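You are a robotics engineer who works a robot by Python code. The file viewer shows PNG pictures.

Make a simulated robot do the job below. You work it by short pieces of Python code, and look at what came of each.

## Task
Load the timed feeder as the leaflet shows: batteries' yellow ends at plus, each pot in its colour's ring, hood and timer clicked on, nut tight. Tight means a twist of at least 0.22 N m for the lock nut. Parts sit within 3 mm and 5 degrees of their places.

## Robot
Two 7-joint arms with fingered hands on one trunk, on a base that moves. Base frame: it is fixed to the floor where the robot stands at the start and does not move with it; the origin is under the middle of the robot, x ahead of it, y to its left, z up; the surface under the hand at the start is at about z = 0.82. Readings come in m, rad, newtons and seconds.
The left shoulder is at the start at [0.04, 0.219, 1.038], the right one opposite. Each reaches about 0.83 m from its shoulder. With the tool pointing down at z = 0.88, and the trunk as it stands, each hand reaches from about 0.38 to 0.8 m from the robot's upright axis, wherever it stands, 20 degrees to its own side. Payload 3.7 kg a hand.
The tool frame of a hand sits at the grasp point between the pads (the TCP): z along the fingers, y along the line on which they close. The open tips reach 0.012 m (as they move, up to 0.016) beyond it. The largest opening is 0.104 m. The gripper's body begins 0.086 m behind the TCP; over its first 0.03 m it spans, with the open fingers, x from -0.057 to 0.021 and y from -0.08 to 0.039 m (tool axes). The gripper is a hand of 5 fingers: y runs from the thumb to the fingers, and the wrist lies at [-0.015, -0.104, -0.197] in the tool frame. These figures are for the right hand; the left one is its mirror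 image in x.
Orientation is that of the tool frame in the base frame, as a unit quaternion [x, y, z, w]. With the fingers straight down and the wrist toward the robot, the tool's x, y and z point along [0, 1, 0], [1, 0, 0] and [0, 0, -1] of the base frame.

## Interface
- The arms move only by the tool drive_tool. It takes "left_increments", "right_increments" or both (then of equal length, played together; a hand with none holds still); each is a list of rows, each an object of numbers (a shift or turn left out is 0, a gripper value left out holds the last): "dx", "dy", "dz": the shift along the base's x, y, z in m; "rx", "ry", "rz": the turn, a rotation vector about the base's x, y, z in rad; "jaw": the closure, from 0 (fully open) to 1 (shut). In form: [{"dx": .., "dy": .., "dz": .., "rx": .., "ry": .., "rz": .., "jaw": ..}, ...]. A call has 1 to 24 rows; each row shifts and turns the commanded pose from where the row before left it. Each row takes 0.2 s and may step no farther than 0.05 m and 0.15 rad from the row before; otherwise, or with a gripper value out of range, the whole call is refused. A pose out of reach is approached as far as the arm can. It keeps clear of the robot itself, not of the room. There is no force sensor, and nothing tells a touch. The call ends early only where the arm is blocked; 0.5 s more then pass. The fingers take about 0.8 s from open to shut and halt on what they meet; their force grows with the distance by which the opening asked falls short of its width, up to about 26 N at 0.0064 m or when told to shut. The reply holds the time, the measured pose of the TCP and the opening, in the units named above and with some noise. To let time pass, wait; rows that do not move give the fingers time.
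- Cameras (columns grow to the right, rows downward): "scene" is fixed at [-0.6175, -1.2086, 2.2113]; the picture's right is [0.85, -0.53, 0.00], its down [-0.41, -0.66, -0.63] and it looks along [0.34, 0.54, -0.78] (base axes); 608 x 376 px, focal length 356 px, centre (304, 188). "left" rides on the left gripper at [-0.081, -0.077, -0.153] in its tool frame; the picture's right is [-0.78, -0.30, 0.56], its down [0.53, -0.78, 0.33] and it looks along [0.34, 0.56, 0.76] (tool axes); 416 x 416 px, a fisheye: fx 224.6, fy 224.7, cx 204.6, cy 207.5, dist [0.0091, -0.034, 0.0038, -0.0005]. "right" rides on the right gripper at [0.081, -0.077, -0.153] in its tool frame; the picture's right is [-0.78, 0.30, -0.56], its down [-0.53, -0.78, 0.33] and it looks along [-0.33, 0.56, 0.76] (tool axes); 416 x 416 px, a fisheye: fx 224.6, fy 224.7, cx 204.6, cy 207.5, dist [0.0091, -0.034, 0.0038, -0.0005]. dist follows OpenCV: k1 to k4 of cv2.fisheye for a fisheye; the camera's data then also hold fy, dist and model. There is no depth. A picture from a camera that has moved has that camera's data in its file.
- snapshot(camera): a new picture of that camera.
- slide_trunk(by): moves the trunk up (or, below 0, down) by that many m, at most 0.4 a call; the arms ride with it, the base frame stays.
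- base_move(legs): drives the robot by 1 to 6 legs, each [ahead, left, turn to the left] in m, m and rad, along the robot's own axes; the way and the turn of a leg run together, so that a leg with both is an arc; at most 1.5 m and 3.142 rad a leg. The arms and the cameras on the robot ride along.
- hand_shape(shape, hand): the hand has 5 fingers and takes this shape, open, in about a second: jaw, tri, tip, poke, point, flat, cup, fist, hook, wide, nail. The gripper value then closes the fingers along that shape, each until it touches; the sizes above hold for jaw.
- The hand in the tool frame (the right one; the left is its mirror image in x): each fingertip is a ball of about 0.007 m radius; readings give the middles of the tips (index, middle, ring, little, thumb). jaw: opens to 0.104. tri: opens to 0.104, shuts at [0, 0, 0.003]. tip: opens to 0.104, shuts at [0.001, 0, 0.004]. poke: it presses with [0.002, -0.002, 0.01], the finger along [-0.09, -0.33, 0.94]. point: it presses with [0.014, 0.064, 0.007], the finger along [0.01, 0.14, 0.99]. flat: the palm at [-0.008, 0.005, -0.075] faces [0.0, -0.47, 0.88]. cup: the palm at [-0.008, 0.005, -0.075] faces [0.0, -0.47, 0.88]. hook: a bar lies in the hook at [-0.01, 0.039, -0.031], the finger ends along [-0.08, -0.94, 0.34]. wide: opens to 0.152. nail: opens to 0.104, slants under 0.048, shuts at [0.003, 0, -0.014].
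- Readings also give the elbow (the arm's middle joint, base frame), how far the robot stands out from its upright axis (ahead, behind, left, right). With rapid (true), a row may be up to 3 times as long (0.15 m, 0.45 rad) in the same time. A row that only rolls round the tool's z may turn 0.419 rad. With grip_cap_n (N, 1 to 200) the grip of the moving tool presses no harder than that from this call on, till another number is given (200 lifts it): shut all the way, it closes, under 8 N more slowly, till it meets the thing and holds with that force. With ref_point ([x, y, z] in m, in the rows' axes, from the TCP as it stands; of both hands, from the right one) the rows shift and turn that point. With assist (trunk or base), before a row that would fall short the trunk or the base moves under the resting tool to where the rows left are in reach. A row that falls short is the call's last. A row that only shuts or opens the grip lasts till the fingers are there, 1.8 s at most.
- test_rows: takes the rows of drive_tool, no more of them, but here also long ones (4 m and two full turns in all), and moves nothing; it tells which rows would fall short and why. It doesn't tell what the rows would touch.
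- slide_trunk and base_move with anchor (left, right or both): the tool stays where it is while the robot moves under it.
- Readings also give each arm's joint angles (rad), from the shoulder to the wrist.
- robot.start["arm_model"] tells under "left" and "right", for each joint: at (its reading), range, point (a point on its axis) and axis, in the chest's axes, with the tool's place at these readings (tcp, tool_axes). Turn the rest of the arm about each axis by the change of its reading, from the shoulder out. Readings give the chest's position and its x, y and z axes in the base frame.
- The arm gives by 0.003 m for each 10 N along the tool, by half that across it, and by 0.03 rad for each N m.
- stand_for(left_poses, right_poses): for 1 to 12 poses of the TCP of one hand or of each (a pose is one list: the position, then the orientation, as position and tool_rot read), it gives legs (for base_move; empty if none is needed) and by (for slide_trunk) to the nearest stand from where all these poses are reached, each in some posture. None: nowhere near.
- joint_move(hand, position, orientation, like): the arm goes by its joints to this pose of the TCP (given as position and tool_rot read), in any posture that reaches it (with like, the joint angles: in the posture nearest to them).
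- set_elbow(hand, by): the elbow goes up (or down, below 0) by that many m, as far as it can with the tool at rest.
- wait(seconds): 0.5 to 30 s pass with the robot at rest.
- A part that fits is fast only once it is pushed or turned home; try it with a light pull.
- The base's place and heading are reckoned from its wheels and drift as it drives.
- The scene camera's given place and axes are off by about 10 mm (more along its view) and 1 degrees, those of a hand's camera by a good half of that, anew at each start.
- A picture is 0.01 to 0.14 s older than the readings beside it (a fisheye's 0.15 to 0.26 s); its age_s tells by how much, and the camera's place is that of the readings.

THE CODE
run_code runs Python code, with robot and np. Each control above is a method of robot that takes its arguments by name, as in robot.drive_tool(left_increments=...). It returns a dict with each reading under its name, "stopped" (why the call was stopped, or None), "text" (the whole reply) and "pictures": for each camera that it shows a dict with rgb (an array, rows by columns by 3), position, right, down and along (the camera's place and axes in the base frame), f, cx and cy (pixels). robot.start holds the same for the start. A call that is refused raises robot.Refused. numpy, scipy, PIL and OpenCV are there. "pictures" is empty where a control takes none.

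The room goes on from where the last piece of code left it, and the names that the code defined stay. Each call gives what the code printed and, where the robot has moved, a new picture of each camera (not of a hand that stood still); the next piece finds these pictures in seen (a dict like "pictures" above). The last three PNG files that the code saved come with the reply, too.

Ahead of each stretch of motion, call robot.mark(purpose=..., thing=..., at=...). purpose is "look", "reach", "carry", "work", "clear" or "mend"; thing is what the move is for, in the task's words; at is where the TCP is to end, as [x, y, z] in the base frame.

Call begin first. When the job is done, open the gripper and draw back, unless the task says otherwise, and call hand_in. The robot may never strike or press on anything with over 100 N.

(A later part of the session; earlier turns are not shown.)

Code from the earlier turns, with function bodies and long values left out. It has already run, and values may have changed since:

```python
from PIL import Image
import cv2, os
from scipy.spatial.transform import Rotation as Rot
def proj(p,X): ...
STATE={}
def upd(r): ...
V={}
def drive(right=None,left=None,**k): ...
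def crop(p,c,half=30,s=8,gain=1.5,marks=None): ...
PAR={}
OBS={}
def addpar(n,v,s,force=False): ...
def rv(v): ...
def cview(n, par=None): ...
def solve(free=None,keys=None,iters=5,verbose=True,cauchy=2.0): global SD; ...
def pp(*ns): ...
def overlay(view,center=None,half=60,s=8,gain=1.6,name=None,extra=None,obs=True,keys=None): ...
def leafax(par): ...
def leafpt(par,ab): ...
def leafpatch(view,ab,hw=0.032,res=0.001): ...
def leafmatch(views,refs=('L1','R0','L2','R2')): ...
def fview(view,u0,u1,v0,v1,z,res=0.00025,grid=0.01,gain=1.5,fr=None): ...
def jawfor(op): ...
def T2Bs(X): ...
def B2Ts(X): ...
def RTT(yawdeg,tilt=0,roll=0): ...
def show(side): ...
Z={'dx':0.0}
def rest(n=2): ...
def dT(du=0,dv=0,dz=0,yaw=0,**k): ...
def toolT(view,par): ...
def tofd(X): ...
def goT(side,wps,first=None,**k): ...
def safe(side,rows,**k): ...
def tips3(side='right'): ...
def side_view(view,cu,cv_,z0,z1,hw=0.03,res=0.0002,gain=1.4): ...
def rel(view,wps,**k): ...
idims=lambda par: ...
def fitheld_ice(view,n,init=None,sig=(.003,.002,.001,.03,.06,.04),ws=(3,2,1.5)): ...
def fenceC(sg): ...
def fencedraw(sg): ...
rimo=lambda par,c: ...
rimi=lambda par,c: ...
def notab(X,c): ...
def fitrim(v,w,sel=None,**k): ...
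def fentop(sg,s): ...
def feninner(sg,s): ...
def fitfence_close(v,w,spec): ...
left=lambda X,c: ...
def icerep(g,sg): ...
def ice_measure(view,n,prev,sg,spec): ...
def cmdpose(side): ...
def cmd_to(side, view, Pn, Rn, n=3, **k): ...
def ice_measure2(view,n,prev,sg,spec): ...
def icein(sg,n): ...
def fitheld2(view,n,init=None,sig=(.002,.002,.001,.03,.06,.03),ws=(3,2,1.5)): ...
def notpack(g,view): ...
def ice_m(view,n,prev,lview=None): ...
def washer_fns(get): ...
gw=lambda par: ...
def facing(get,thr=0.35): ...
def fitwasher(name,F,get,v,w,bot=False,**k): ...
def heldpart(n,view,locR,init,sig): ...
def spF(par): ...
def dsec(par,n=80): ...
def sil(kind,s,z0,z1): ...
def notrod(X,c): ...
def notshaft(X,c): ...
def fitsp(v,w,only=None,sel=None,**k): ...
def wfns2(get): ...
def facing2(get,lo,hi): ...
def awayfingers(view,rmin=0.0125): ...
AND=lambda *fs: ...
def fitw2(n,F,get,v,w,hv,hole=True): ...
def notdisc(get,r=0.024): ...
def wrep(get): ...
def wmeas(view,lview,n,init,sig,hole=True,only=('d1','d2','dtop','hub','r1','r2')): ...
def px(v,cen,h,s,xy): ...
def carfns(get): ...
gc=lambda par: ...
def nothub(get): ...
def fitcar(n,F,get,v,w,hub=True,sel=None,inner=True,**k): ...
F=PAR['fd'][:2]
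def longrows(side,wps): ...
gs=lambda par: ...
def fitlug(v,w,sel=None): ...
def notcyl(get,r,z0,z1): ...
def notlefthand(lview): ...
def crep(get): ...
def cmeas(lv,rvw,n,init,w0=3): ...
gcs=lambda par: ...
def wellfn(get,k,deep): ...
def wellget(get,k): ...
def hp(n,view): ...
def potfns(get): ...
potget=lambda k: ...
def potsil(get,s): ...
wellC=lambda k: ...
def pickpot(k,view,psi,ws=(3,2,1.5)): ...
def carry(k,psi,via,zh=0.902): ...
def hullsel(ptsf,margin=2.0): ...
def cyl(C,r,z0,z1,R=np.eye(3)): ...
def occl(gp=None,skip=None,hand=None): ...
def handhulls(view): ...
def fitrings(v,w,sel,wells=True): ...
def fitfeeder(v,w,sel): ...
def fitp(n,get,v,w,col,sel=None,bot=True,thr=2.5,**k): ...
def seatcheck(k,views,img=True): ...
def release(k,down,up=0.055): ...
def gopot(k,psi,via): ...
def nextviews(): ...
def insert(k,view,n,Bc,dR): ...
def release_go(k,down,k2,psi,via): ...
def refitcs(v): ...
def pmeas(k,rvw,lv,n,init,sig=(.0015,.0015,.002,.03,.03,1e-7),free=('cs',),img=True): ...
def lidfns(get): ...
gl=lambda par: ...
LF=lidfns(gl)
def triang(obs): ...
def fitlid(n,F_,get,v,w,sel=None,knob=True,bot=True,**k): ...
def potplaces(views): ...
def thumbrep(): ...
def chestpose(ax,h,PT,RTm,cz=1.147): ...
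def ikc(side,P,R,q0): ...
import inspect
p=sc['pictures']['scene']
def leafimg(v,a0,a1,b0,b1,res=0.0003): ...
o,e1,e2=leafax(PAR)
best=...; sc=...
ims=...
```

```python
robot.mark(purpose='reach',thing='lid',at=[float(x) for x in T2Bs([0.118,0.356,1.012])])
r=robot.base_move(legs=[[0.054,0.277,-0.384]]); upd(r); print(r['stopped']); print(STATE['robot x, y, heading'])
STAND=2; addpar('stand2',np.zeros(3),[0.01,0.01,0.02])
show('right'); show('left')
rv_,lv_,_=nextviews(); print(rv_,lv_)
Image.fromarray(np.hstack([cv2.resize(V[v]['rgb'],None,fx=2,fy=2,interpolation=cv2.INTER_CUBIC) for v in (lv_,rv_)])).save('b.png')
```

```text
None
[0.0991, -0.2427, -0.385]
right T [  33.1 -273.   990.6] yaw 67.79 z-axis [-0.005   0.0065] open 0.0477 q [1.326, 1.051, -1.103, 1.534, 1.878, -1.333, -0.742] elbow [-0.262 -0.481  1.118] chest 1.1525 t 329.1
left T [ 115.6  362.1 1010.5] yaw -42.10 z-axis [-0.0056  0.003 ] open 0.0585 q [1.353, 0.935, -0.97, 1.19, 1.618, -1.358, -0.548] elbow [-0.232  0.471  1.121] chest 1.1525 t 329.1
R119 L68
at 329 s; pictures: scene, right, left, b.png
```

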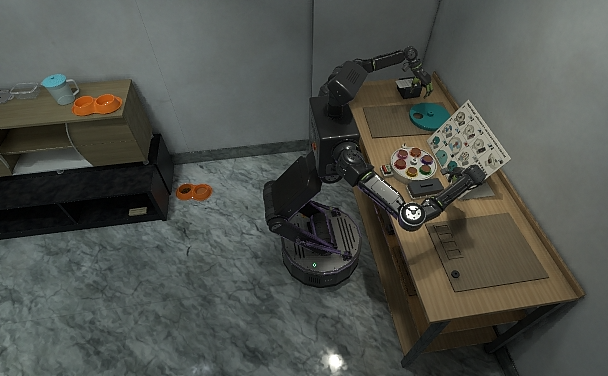

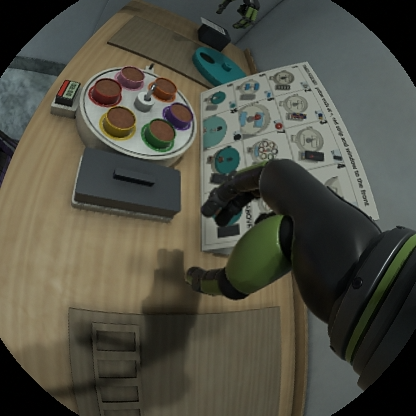

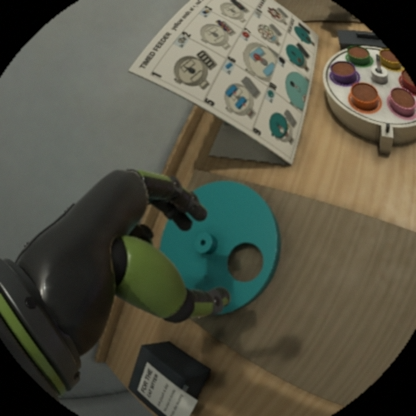

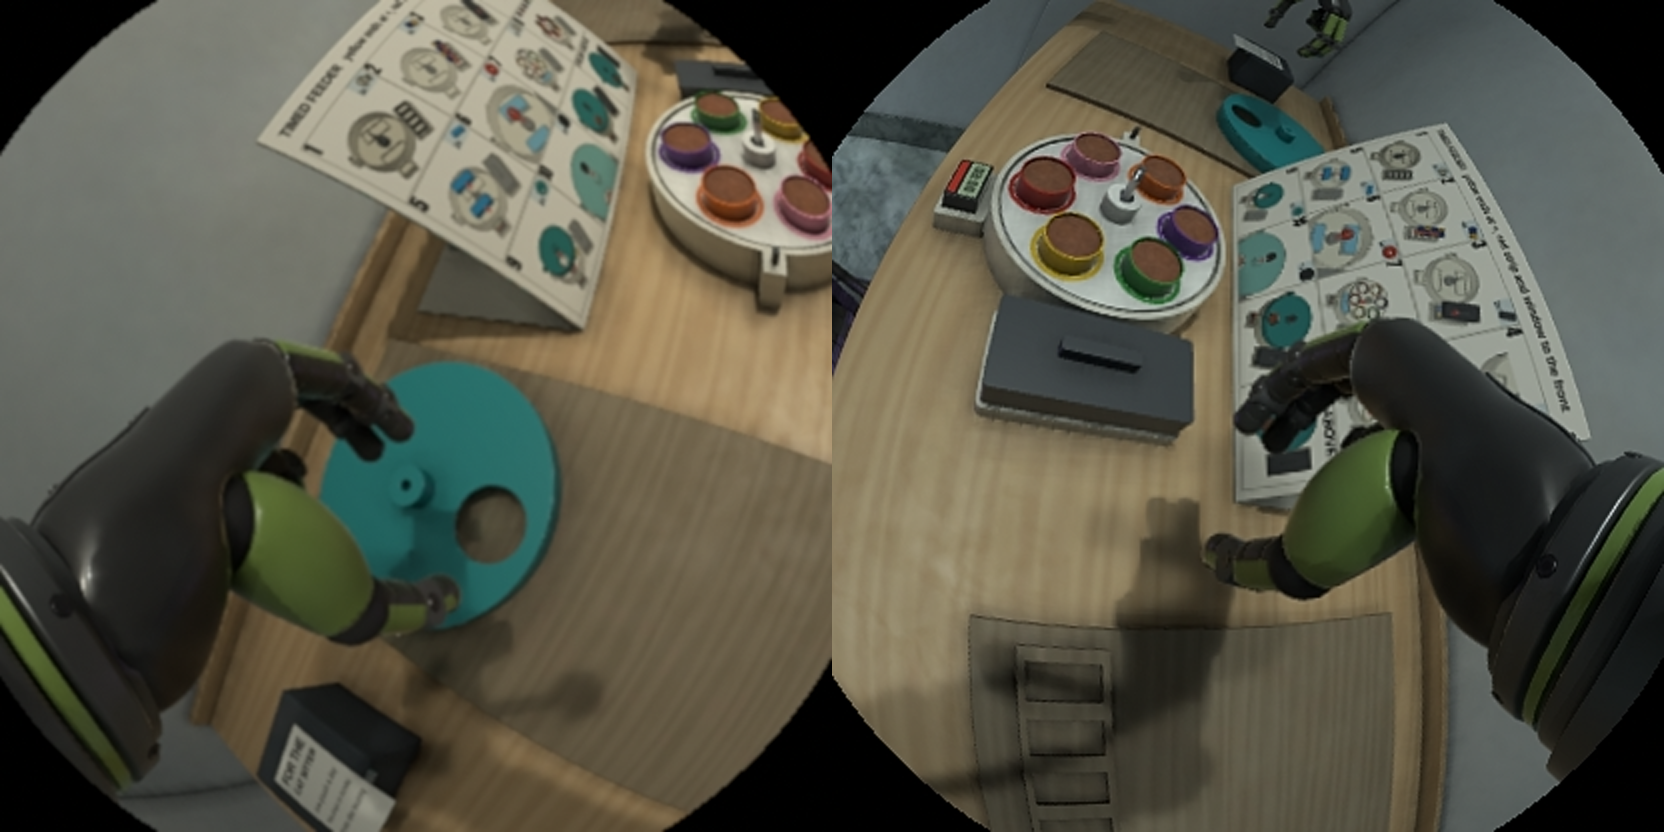

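```python
OBS.clear()
sel=occl()
for w in (5,3,2,1.5,1.2):
    for v in ('R119','L68'): fitfeeder(v,w,sel)
    solve(free=lambda m:m in('stand2','vn_R119','vn_L68'),verbose=(w==1.2))
pp('stand2','vn_R119','vn_L68')
for w in (4,3,2,1.5):
    fitlid('lid',LF,gl,'L68',w)
    solve(free=lambda m:m in('lid',),verbose=(w==1.5))
pp('lid')
im1=overlay('L68',(260,170),160,3,1.1); im2=overlay('R119',(170,130),120,4,1.3); Image.fromarray(np.hstack([im1,im2])).save('a.png')
im,_=crop(V['L68'],(170,380),50,8,1.5); Image.fromarray(np.rot90(im,-1).copy()).save('b.png')
```

```text
n 356 median|r| 0.36 out 0.0
stand2 [-1.5 -0.7  1.4] +- [0.6 0.5 1.2]
vn_R119 [ 0.5 -1.1  0.2  0.   0.3  0.7] +- [0.5 0.5 0.5 1.  0.9 1. ]
vn_L68 [ 0.1 -1.3 -0.9  1.3 -0.3 -0.8] +- [0.5 0.5 0.5 0.9 1.  0.9]
n 196 median|r| 0.72 out 0.036
lid [ 217.2  356.8 3081.5  856.8] +- [0.2 0.1 2.8 0.3]
at 329 s; pictures: a.png, b.png
```

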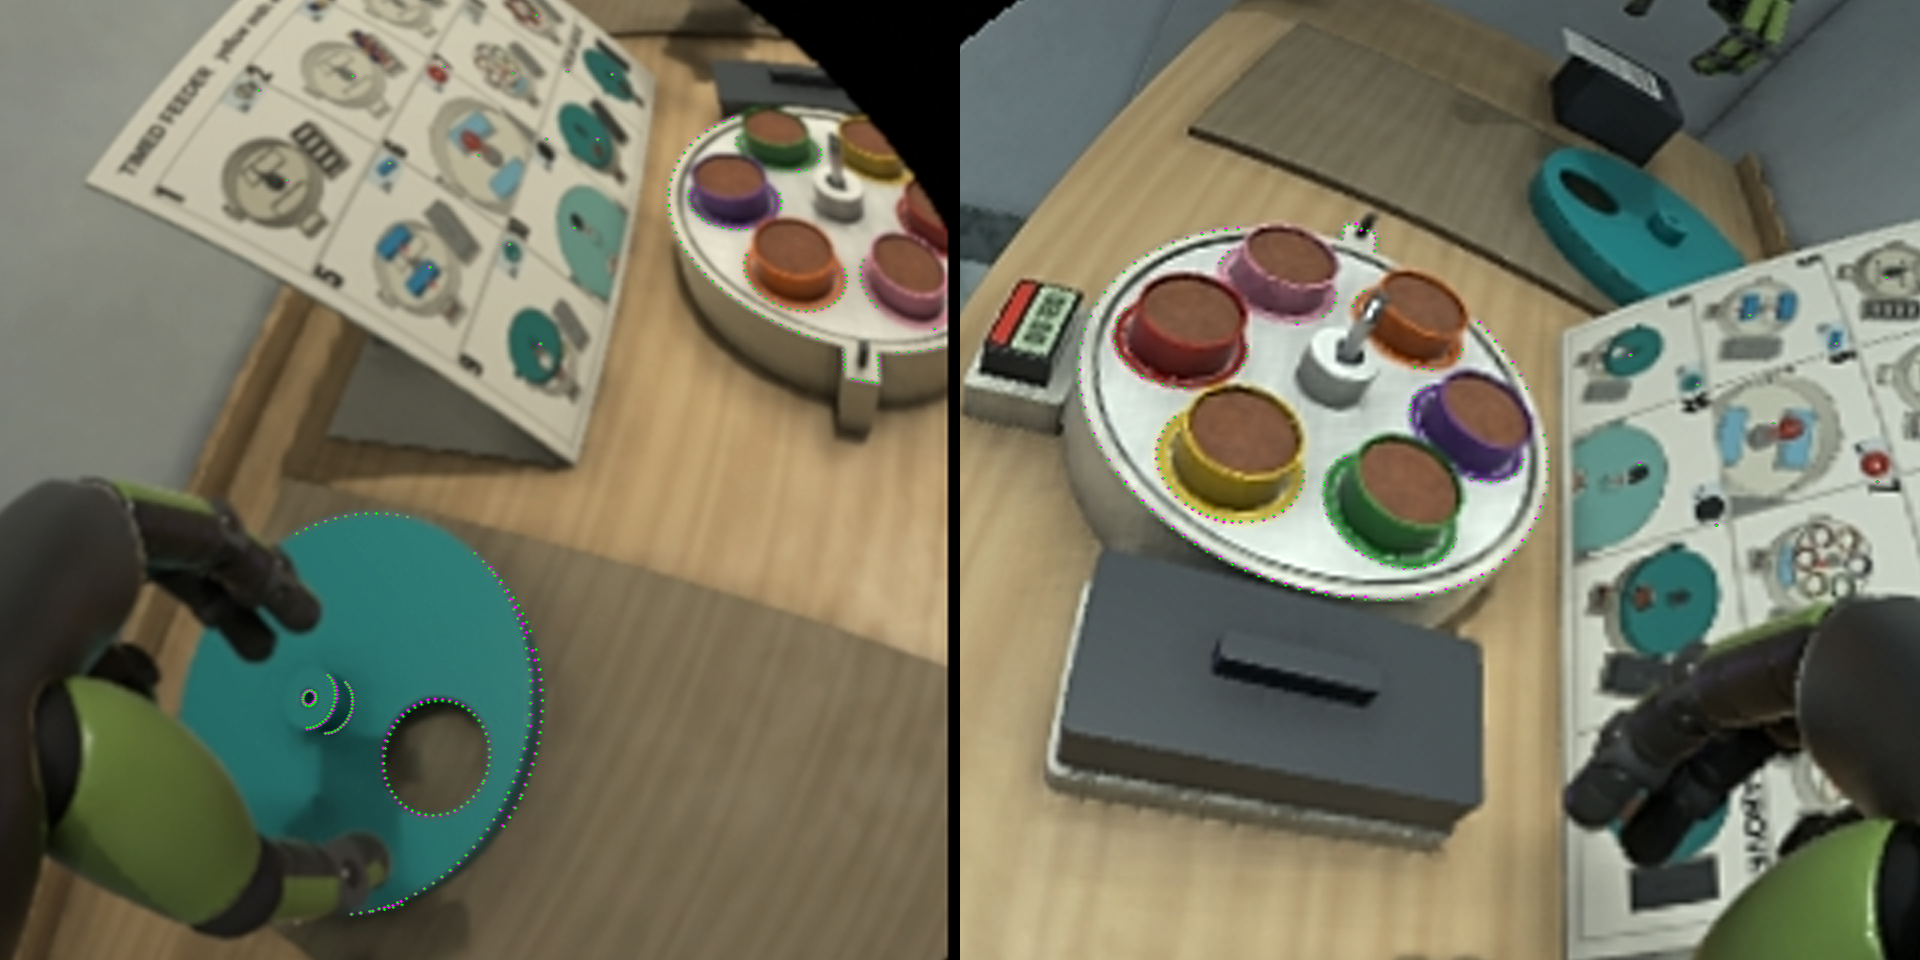

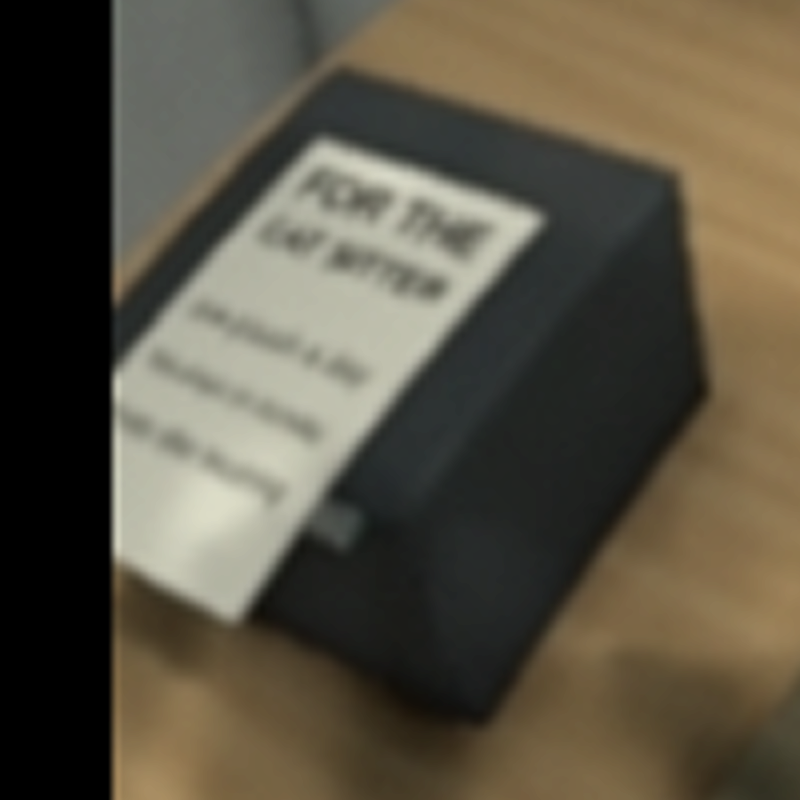

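```python
L=PAR['lid']
for psi in (-42,-60,-75,-90):
    rows=longrows('left',[(L[0],L[1],0.92,psi),(L[0],L[1],0.870,psi),(L[0],L[1],0.97,psi),(0.0,0.3,0.98,psi+6),(F[0],F[1],0.98,psi+6),(F[0],F[1],0.908,psi+6)])
    t=robot.test_rows(left_increments=rows); print(psi,t['text'][:420]); print()
```

```text
-42 left hand would fall short: row 1, 2, 3 (row 1: the arm is stretched; short by 0.014 m and 0.0 rad; another posture of the arm reaches the last pose; with assist the robot looks for a place from which the rows are in reach)
left fingertips at the last pose, as now bent (base frame): [[0.523, -0.46, 0.905], [0.539, -0.451, 0.905], [0.529, -0.405, 0.965], [0.538, -0.398, 0.971], [0.492, -0.392, 0.906]]

-60 left hand would fall short: row 1, 2, 3 (row 1: the arm is stretched; short by 0.045 m and 0.105 rad; another posture of the arm reaches the last pose; with assist the robot looks for a place from which the rows are in reach)
left fingertips at the last pose, as now bent (base frame): [[0.512, -0.462, 0.905], [0.529, -0.458, 0.905], [0.534, -0.411, 0.965], [0.545, -0.408, 0.971], [0.503, -0.387, 0.906]]

-75 left hand would fall short: row 1, 2, 3, 4 (row 1: the arm is stretched; short by 0.063 m and 0.262 rad; another posture of the arm reaches the last pose; with assist the robot looks for a place from which the rows are in reach)
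left fingertips at the last pose, as now bent (base frame): [[0.502, -0.461, 0.905], [0.52, -0.461, 0.905], [0.537, -0.418, 0.965], [0.548, -0.417, 0.971], [0.512, -0.386, 0.906]]

-90 left hand would fall short: row 1, 2, 3, 4 (row 1: the arm is stretched; short by 0.075 m and 0.454 rad; another posture of the arm reaches the last pose; with assist the robot looks for a place from which the rows are in reach)
left fingertips at the last pose, as now bent (base frame): [[0.492, -0.457, 0.905], [0.51, -0.462, 0.905], [0.538, -0.424, 0.965], [0.548, -0.426, 0.971], [0.522, -0.388, 0.906]]
at 329 s; pictures: scene
```

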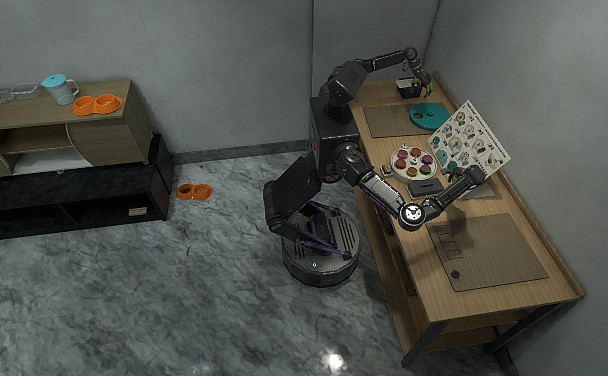

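```python
for psi in (-30,-20,-10,0,10,25):
    rows=longrows('left',[(L[0],L[1],0.92,psi),(L[0],L[1],0.870,psi),(L[0],L[1],0.97,psi),(0.0,0.3,0.98,psi+6),(F[0],F[1],0.98,psi+6),(F[0],F[1],0.908,psi+6)])
    t=robot.test_rows(left_increments=rows); print(psi,t['text'].split('left fingertips')[0][:420])
    q0=np.array(STATE['left_joint angles'])
    for P in ([L[0],L[1],0.870],[F[0],F[1],0.908]):
        Pc,Rc=chestpose((-0.466,0.0),0,P,RTT(psi+(6 if P[0]<0.1 else 0)),cz=1.1525); q,e,m,el=ikc('left',Pc,Rc,q0); print('   ',q.round(2),round(e,3),round(m,2),el.round(3))
print(B2Ts([0.0991,-0.2427,0]))
```

```text
-30 every row is in reach

    [ 1.29  0.54 -1.02  0.48  1.54 -1.04 -0.77] 0.0 0.44 [ 0.312  0.369 -0.067]
    [ 1.16  0.42 -1.28  1.99  0.71 -1.49  1.01] 0.0 0.52 [ 0.314  0.332 -0.115]
-20 every row is in reach

    [ 1.25  0.62 -1.07  0.69  1.42 -0.96 -0.42] 0.0 0.65 [ 0.297  0.39  -0.075]
    [ 1.16  0.37 -1.3   1.99  0.65 -1.61  1.19] 0.0 0.4 [ 0.319  0.317 -0.115]
-10 every row is in reach

    [ 1.23  0.65 -1.1   0.82  1.26 -0.93 -0.09] 0.0 0.78 [ 0.29   0.4   -0.078]
    [ 1.26  0.33 -1.41  1.97  0.67 -1.67  1.44] 0.0 0.34 [ 0.332  0.306 -0.089]
0 every row is in reach

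    [ 1.22  0.66 -1.1   0.9   1.08 -0.95  0.21] 0.0 0.86 [ 0.287  0.402 -0.082]
    [ 1.41  0.28 -1.57  1.93  0.78 -1.69  1.71] 0.0 0.32 [ 0.345  0.291 -0.048]
10 every row is in reach

    [ 1.2   0.65 -1.09  0.95  0.91 -1.01  0.47] 0.0 0.91 [ 0.288  0.399 -0.086]
    [ 1.55  0.22 -1.7   1.88  0.91 -1.7   1.95] 0.0 0.31 [ 0.353  0.27  -0.01 ]
25 every row is in reach

    [ 1.21  0.61 -1.1   0.96  0.73 -1.13  0.81] 0.0 0.88 [ 0.295  0.388 -0.087]
    [ 1.69  0.1  -1.85  1.79  1.12 -1.69  2.24] 0.0 0.32 [0.355 0.235 0.033]
[-0.46932917  0.00455985  0.        ]
at 329 s; pictures: scene
```

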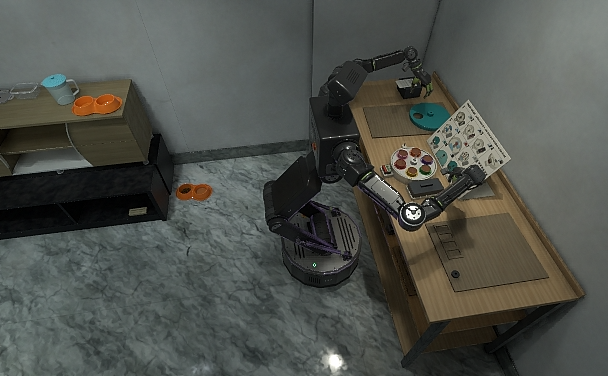

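```python
L=PAR['lid'].copy()
robot.mark(purpose='reach',thing='lid',at=[float(x) for x in T2Bs([L[0],L[1],0.870])])
rows=goT('left',[(L[0]-0.02,L[1]+0.001,0.945,-25),(L[0],L[1],0.900,-22)],vmax=0.03)
safe('left',rows+rest(3))
rv_,lv_,_=nextviews(); print(lv_)
Image.fromarray(cv2.resize(V[lv_]['rgb'],None,fx=2.5,fy=2.5,interpolation=cv2.INTER_CUBIC)).save('b.png')
```

```text
left T [219.5 355.4 899.8] yaw -22.32 z-axis [ 0.0007 -0.001 ] open 0.0585 q [1.299, 0.602, -1.012, 0.667, 1.396, -1.038, -0.469] elbow [-0.169  0.387  1.091] chest 1.1515 t 331.5
L69
at 331 s; pictures: scene, left, b.png
```

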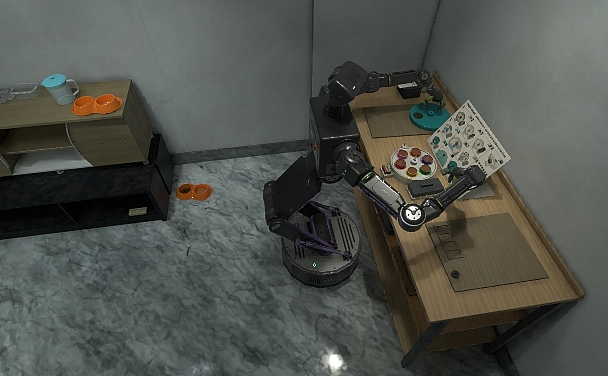

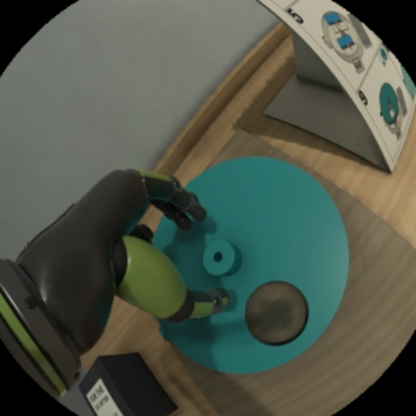

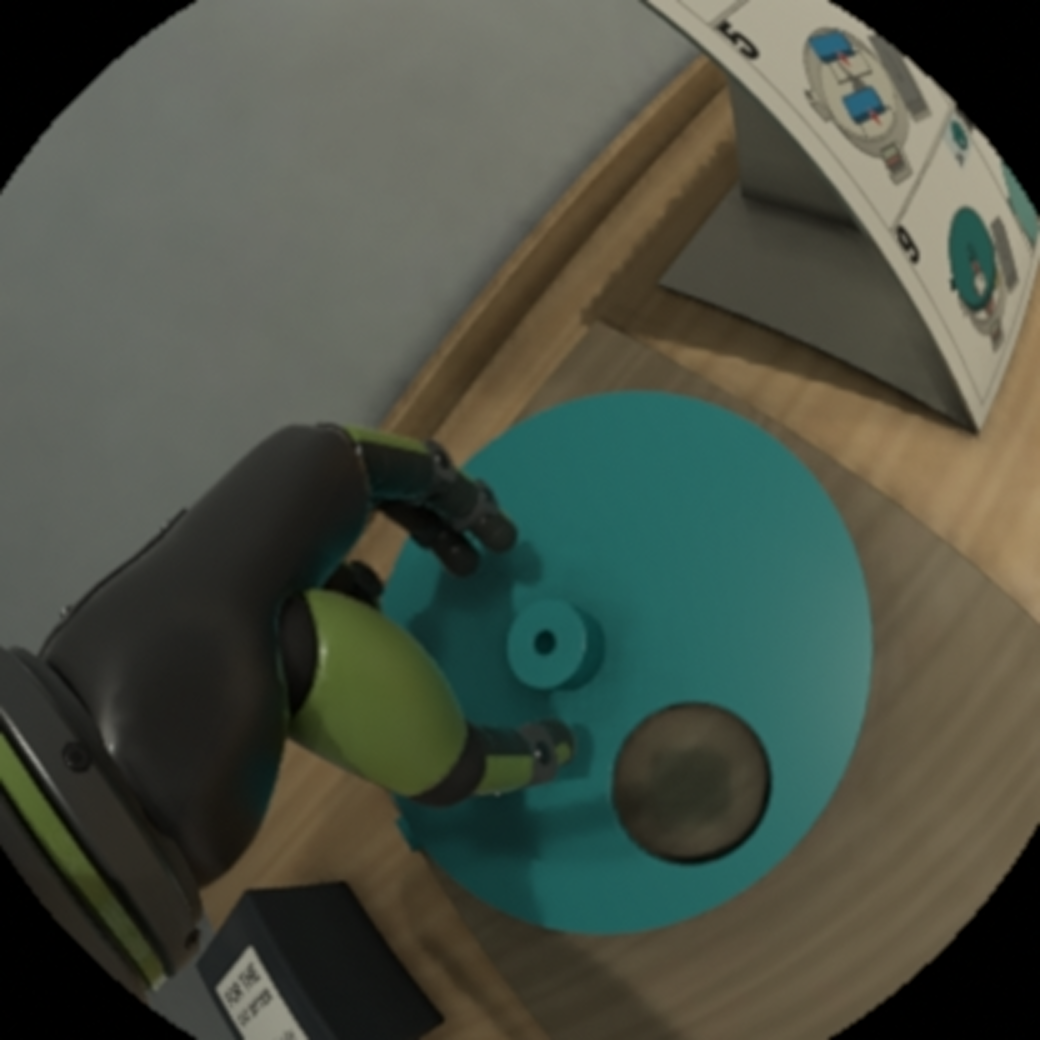

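```python
def notleaf(X,c):
    o,e1,e2=leafax(PAR); pts=np.array([o+a*e1+b*e2 for a in np.linspace(-0.214,0.214,12) for b in np.linspace(0,0.30,8)])
    hull=cv2.convexHull(proj(c,pts).astype(np.float32))
    return np.array([cv2.pointPolygonTest(hull,(float(a),float(b)),True)<-2 for a,b in proj(c,X)])
leafmatch(['L69'])
for w in (4,3,2,1.5,1.2):
    fitlid('lid',LF,gl,'L68',w); fitlid('lid',LF,gl,'L69',w,bot=False); fitlid('lid',LF,gl,'R119',min(w,2),sel=notleaf,knob=False)
    solve(free=lambda m:m in('lid','ld','vn_L68','vn_L69','vn_R119','stand2'),verbose=(w==1.2))
pp('lid','ld','vn_L68','vn_L69','vn_R119','stand2')
im1=overlay('L69',(250,265),120,4,1.3); im2=overlay('R119',(220,70),40,12,1.5); Image.fromarray(np.hstack([im1,im2])).save('a.png')
P,R=toolT('L69',PAR); print(P*1000, R[:,2], 'knob in tool',(R.T@(gl(PAR)[0]-P)*1000).round(1)); print(tips3('left'))
C,Rl=gl(PAR)
Image.fromarray(fview('L69',-0.04,0.04,-0.16,-0.09,PAR['lid'][3]-0.018,res=0.0001,fr=PAR['lid'][:3],gain=2.2)).save('b.png')
```

```text
n 882 median|r| 0.4 out 0.0
lid [ 219.2  356.9 3084.6  854. ] +- [0.4 0.2 1.9 0.4]
ld [115.9  21.   72.3  29.4  16.7  17.6   4.4] +- [0.2 0.4 0.2 0.1 0.1 0.2 0.1]
vn_L68 [-0.1 -1.6 -0.5  1.7  0.1 -1.1] +- [0.4 0.5 0.4 0.9 0.9 0.8]
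vn_L69 [-0.2  0.7 -0.6 -0.  -0.5  0.4] +- [0.5 0.5 0.4 1.1 1.3 1.3]
vn_R119 [ 0.6 -0.8  0.3 -0.1  0.8  0.9] +- [0.5 0.5 0.4 0.8 0.8 0.9]
stand2 [-1.9 -0.4  1.5] +- [0.5 0.4 1.1]
[218.52750326 356.507631   900.24787514] [ 9.42966880e-04 -3.09360322e-04 -1.00005225e+00] knob in tool [ 0.7  0.4 46.3]
[[-8.8, 37.1, 4.3], [8.4, 37.3, 3.8], [0.4, -37.2, 2.5]]
at 331 s; pictures: a.png, b.png
```

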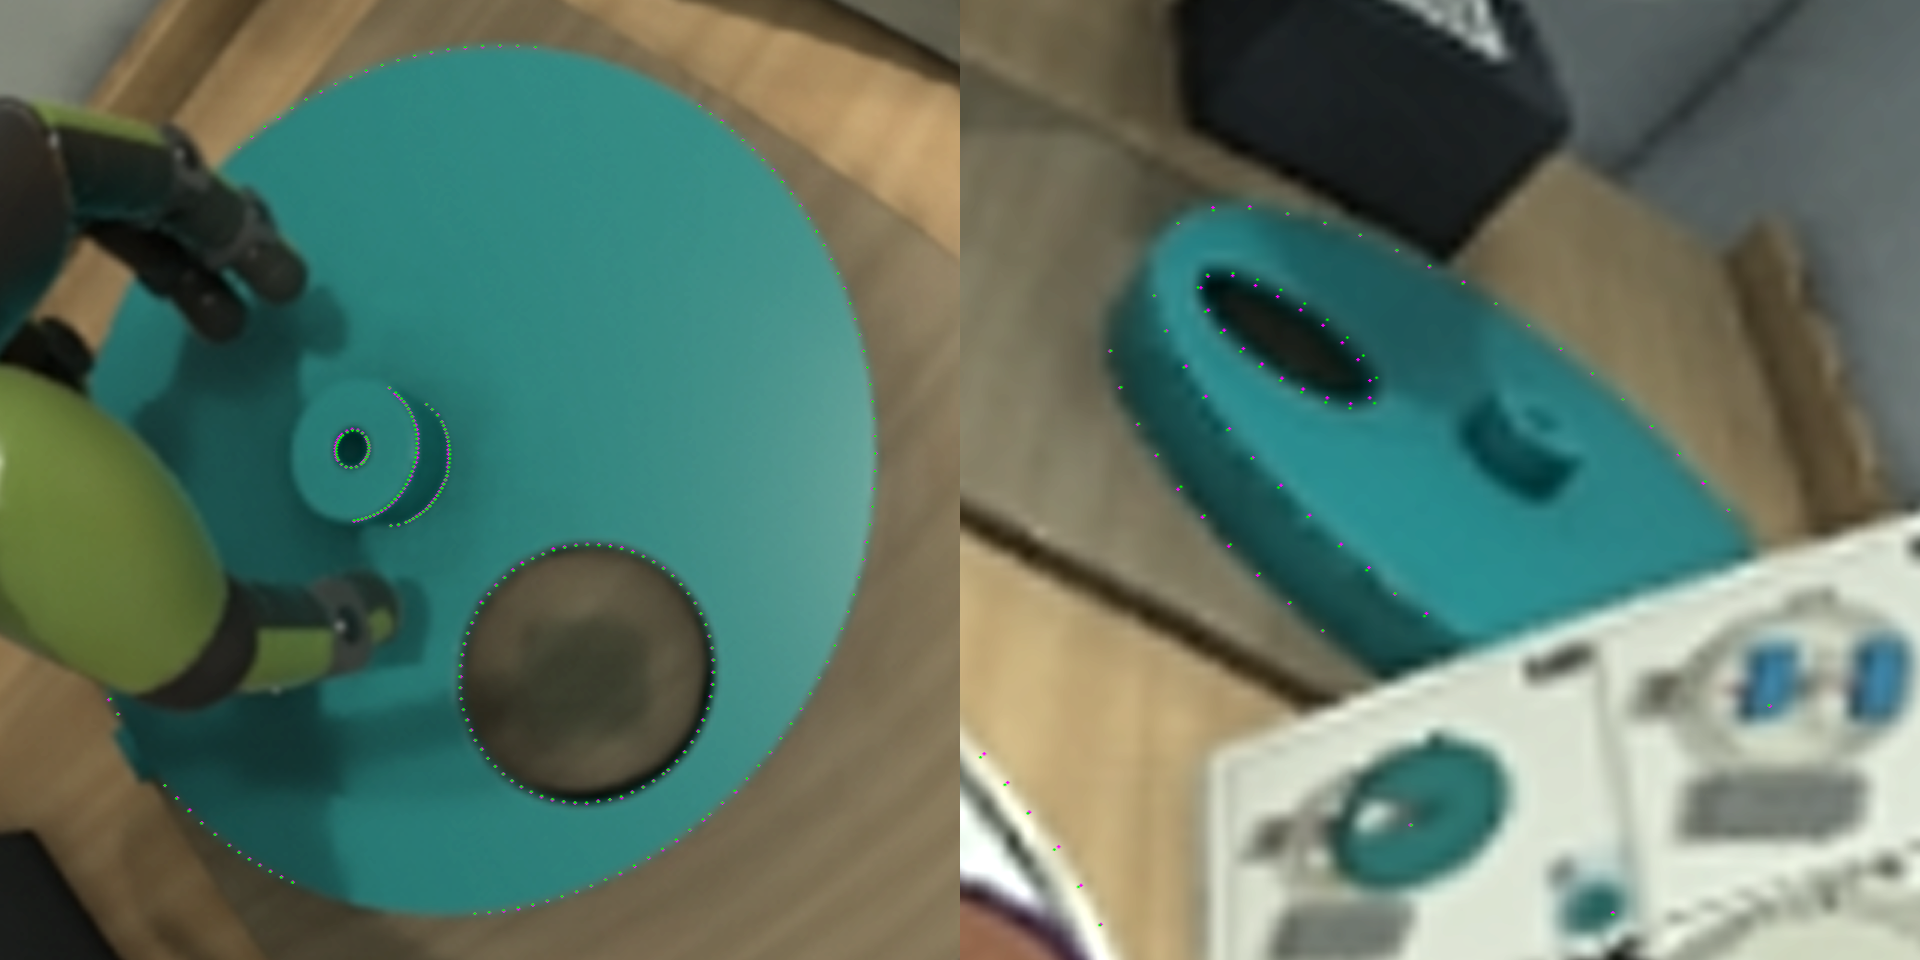

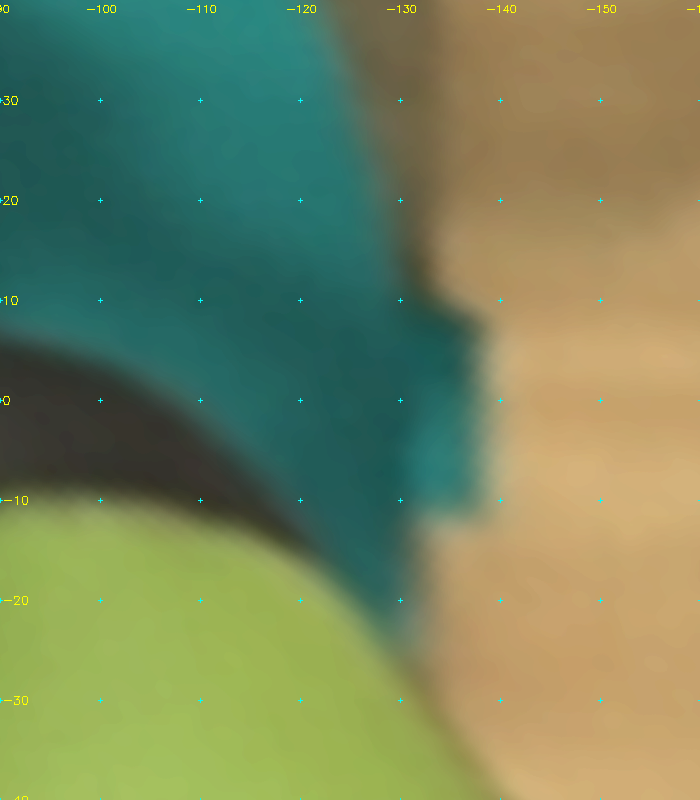

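```python
C,Rl=gl(PAR)
rows=cmd_to('left','L69',C+[0,0,0.0145],RTT(-22),n=3)
print(rows[0])
rows[0]['jaw']=jawfor(0.048)
safe('left',rows+rest(2))
rv_,lv_,_=nextviews(); print(lv_)
for w in (3,2,1.5,1.2):
    fitlid('lid',LF,gl,lv_,w,bot=False); solve(free=lambda m:m in('vn_'+lv_,),verbose=(w==1.2))
pp('vn_'+lv_)
P,R=toolT(lv_,PAR); print(P*1000, R[:,2], 'knob in tool',(R.T@(gl(PAR)[0]-P)*1000).round(1)); print(tips3('left'))
overlay(lv_,(230,255),130,4,1.3,name='a.png');
```

```text
{'dx': 0.001103224885906393, 'dy': -0.0008015669404965923, 'dz': -0.01108889403014627, 'rx': 0.0016042505323062475, 'ry': -0.0009554930516558939, 'rz': -0.0009950114490938433}
left T [220.  355.4 865.5] yaw -22.30 z-axis [0.0009 0.0067] open 0.0473 q [1.255, 0.562, -0.998, 0.599, 1.395, -0.983, -0.524] elbow [-0.164  0.376  1.079] chest 1.1515 t 332.5
L70
n 295 median|r| 0.44 out 0.003
vn_L70 [-0.7 -0.6 -0.2  1.6 -0.3  1.1] +- [0.2 0.2 0.1 0.9 1.  1. ]
[220.77800264 355.14497889 866.39825925] [ 0.00200979  0.00670763 -0.99967433] knob in tool [ 1.  -2.2 12.4]
[[-9.6, 30.3, 3.5], [9.5, 30.8, 4.2], [0.5, -32.2, 3.2]]
at 333 s; pictures: scene, left, a.png
```

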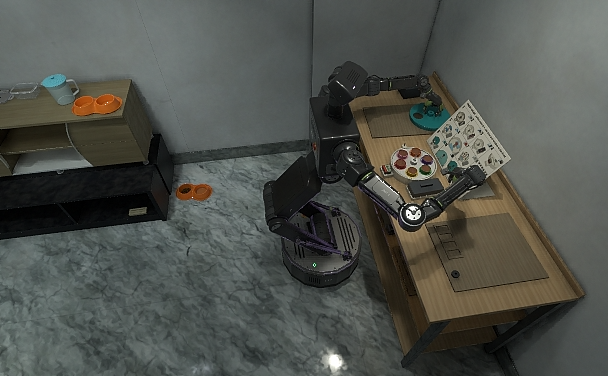

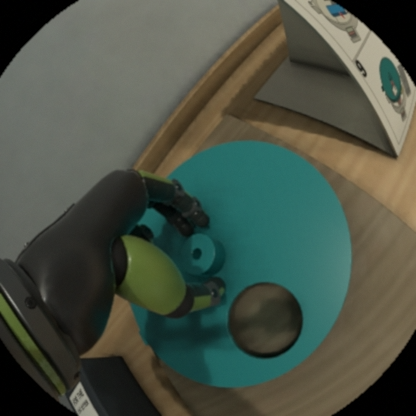

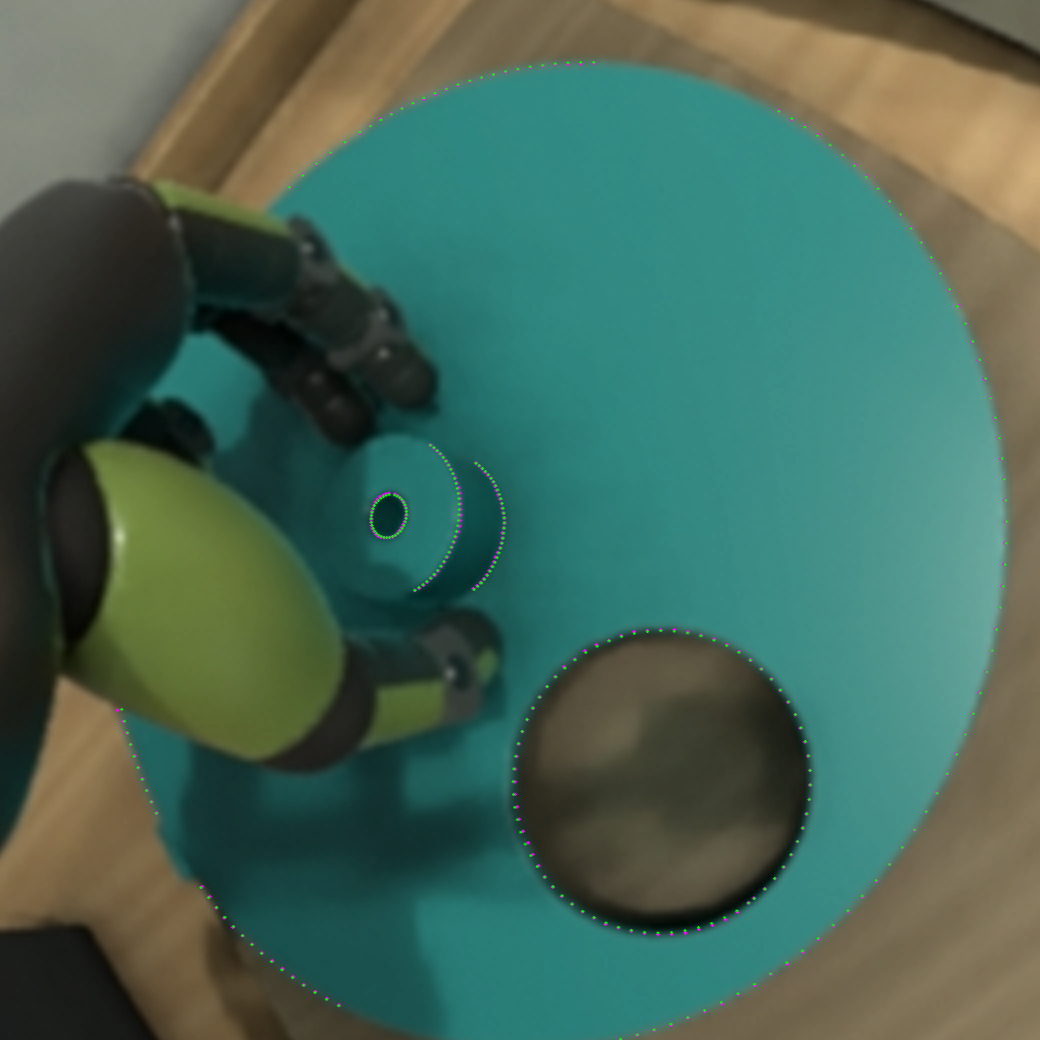

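```python
rows=[dT(-0.0012,0.0012,0.0015,jaw=jawfor(0.036)),dict(Z,jaw=jawfor(0.020))]+rest(3)
drive(left=rows,grip_cap_n=15); print(tips3('left'))
robot.mark(purpose='carry',thing='lid',at=[float(x) for x in T2Bs([F[0],F[1],0.907])])
drive(left=[dT(0,0,0.004),dT(0,0,0.010),dT(-0.002,0,0.012),dT(-0.002,0,0.006)]+rest(2)); print(tips3('left'))
rv_,lv_,_=nextviews(); print(lv_)
P,R=toolT('L70',PAR); R=Rot.from_matrix(R).as_matrix(); llocR=R.T@gl(PAR)[1]
OBS.clear(); gh=heldpart('hl0',lv_,llocR,[0,0,0.014,0,0,0],[.003,.003,.003,.04,.04,.04]); HL=lidfns(gh)
for w in (5,4,3,2,1.5,1.2):
    fitlid('hl0',HL,gh,lv_,w,bot=False); solve(free=lambda m:m=='hl0',verbose=(w==1.2))
pp('hl0'); C,R=gh(PAR); print(C*1000,R[:,2])
overlay(lv_,(230,255),130,4,1.3,name='a.png');
```

```text
left T [218.2 355.8 868.3] yaw -22.17 z-axis [0.0008 0.008 ] open 0.0284 q [1.251, 0.576, -0.998, 0.625, 1.389, -0.988, -0.508] elbow [-0.168  0.382  1.076] chest 1.1515 t 334.8
[[-8.9, 20.6, 3.5], [10.1, 20.4, 2.6], [0.1, -20.7, 3.2]]
left T [214.5 357.1 900.6] yaw -22.25 z-axis [0.0003 0.0078] open 0.0279 q [1.29, 0.625, -1.023, 0.716, 1.388, -1.037, -0.44] elbow [-0.173  0.395  1.091] chest 1.1531 t 336.1
[[-8.9, 20.6, 3.5], [10.1, 20.4, 2.6], [0.1, -20.7, 3.2]]
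L71
n 255 median|r| 0.58 out 0.0
hl0 [ -0.3  -0.6  14.7  -5.5 -24.2  20.7] +- [0.1 0.1 0.1 1.4 1.6 1.3]
[213.78776802 357.17655631 885.85778069] [0.0062585  0.02310976 0.99981513]
at 336 s; pictures: scene, left, a.png
```

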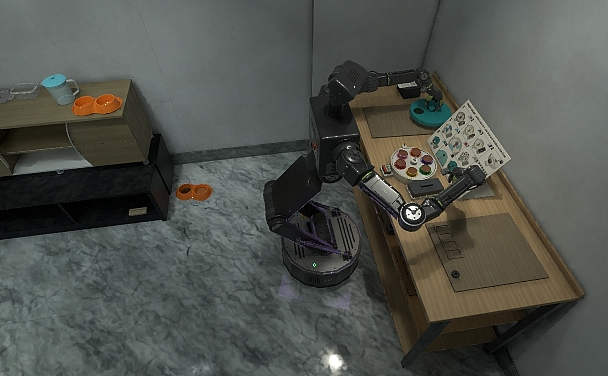

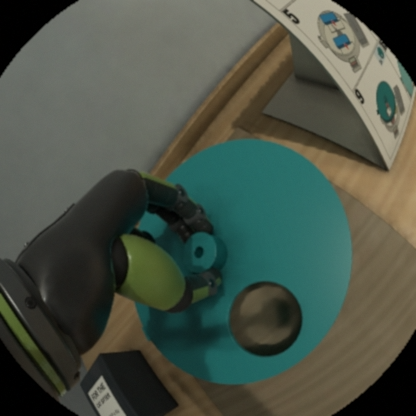

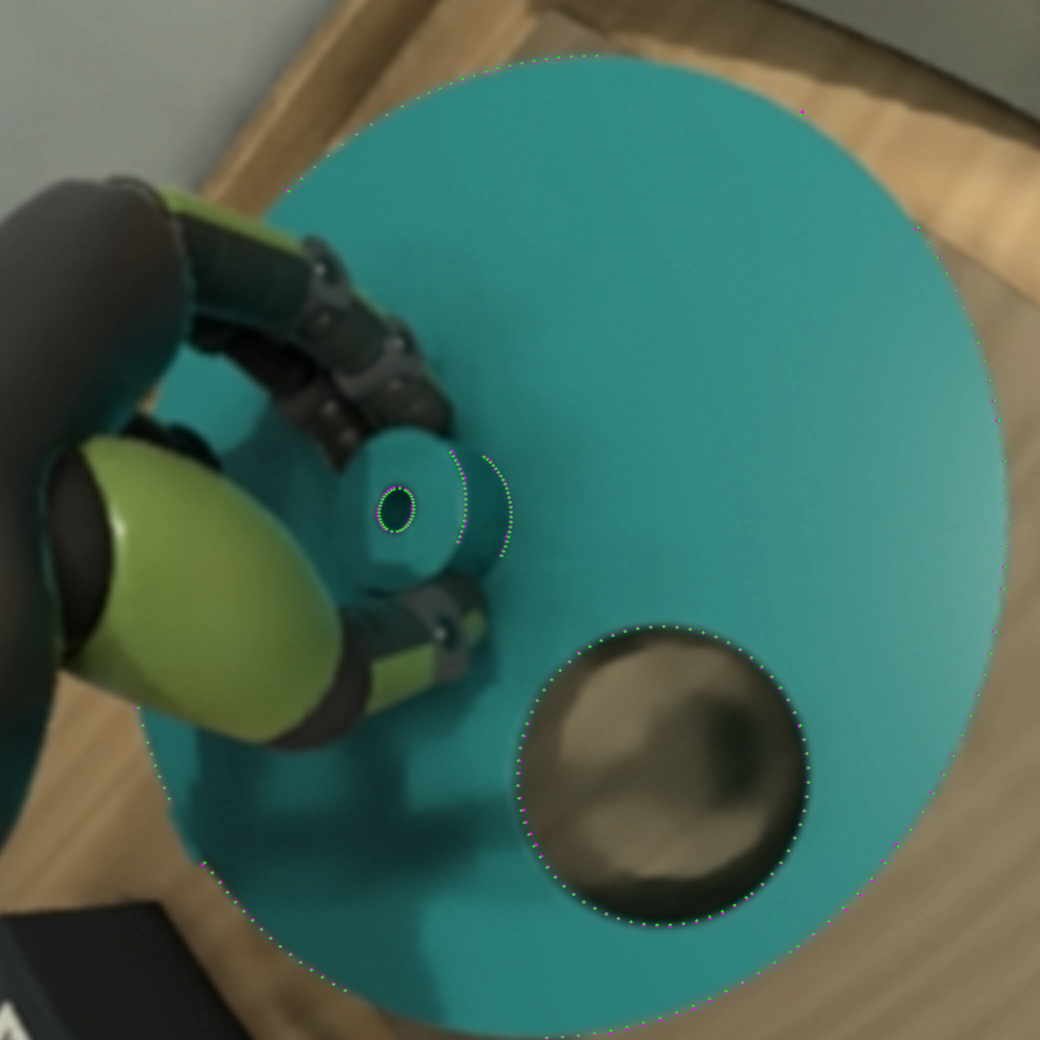

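```python
def lrep(get):
    C,R=get(PAR); Rf=rv([0,0,PAR['fd'][2]+np.pi]); dR=Rot.from_matrix(Rf@R.T).as_rotvec()
    print('lid top centre in feeder',(tofd(C)*1000).round(1).tolist(),'turn needed',np.degrees(dR).round(2)); return C,dR
C,dR=lrep(gh); P,R=toolT(lv_,PAR); R=Rot.from_matrix(R).as_matrix()
Rn=rv(dR)@R; Pn=np.r_[F,0.960]+rv(dR)@(P-C); Rm=rv(dR*0.5)@R
print(Pn, np.degrees(np.arctan2(Rn[1,1],Rn[0,1])))
rows=rel(lv_,[(0.120,0.352,0.945,Rm),(0.025,0.275,0.978,Rn),(-0.012,0.130,0.980,Rn),(Pn[0],Pn[1],Pn[2],Rn)],vmax=0.035)
print(len(rows))
safe('left',rows+rest(3)); print(tips3('left'))
rv_,lv_,_=nextviews(); print(rv_,lv_)
Image.fromarray(np.hstack([cv2.resize(V[v]['rgb'],None,fx=2.3,fy=2.3,interpolation=cv2.INTER_CUBIC) for v in (lv_,rv_)])).save('b.png')
```

```text
lid top centre in feeder [248.1, 353.2, 885.9] turn needed [ 1.35 -0.28  6.92]
[-0.01738202 -0.00707906  0.97471648] -15.317625070566566
17
left T [-15.3  -7.6 975. ] yaw -15.54 z-axis [0.0017 0.0277] open 0.0273 q [1.344, 0.335, -1.241, 1.97, 0.834, -1.689, 1.161] elbow [-0.133  0.312  1.086] chest 1.1465 t 341.0
[[-8.9, 20.6, 3.5], [10.1, 20.4, 2.6], [-1.1, -20.8, 2.9]]
R123 L72
at 341 s; pictures: scene, left, b.png
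```

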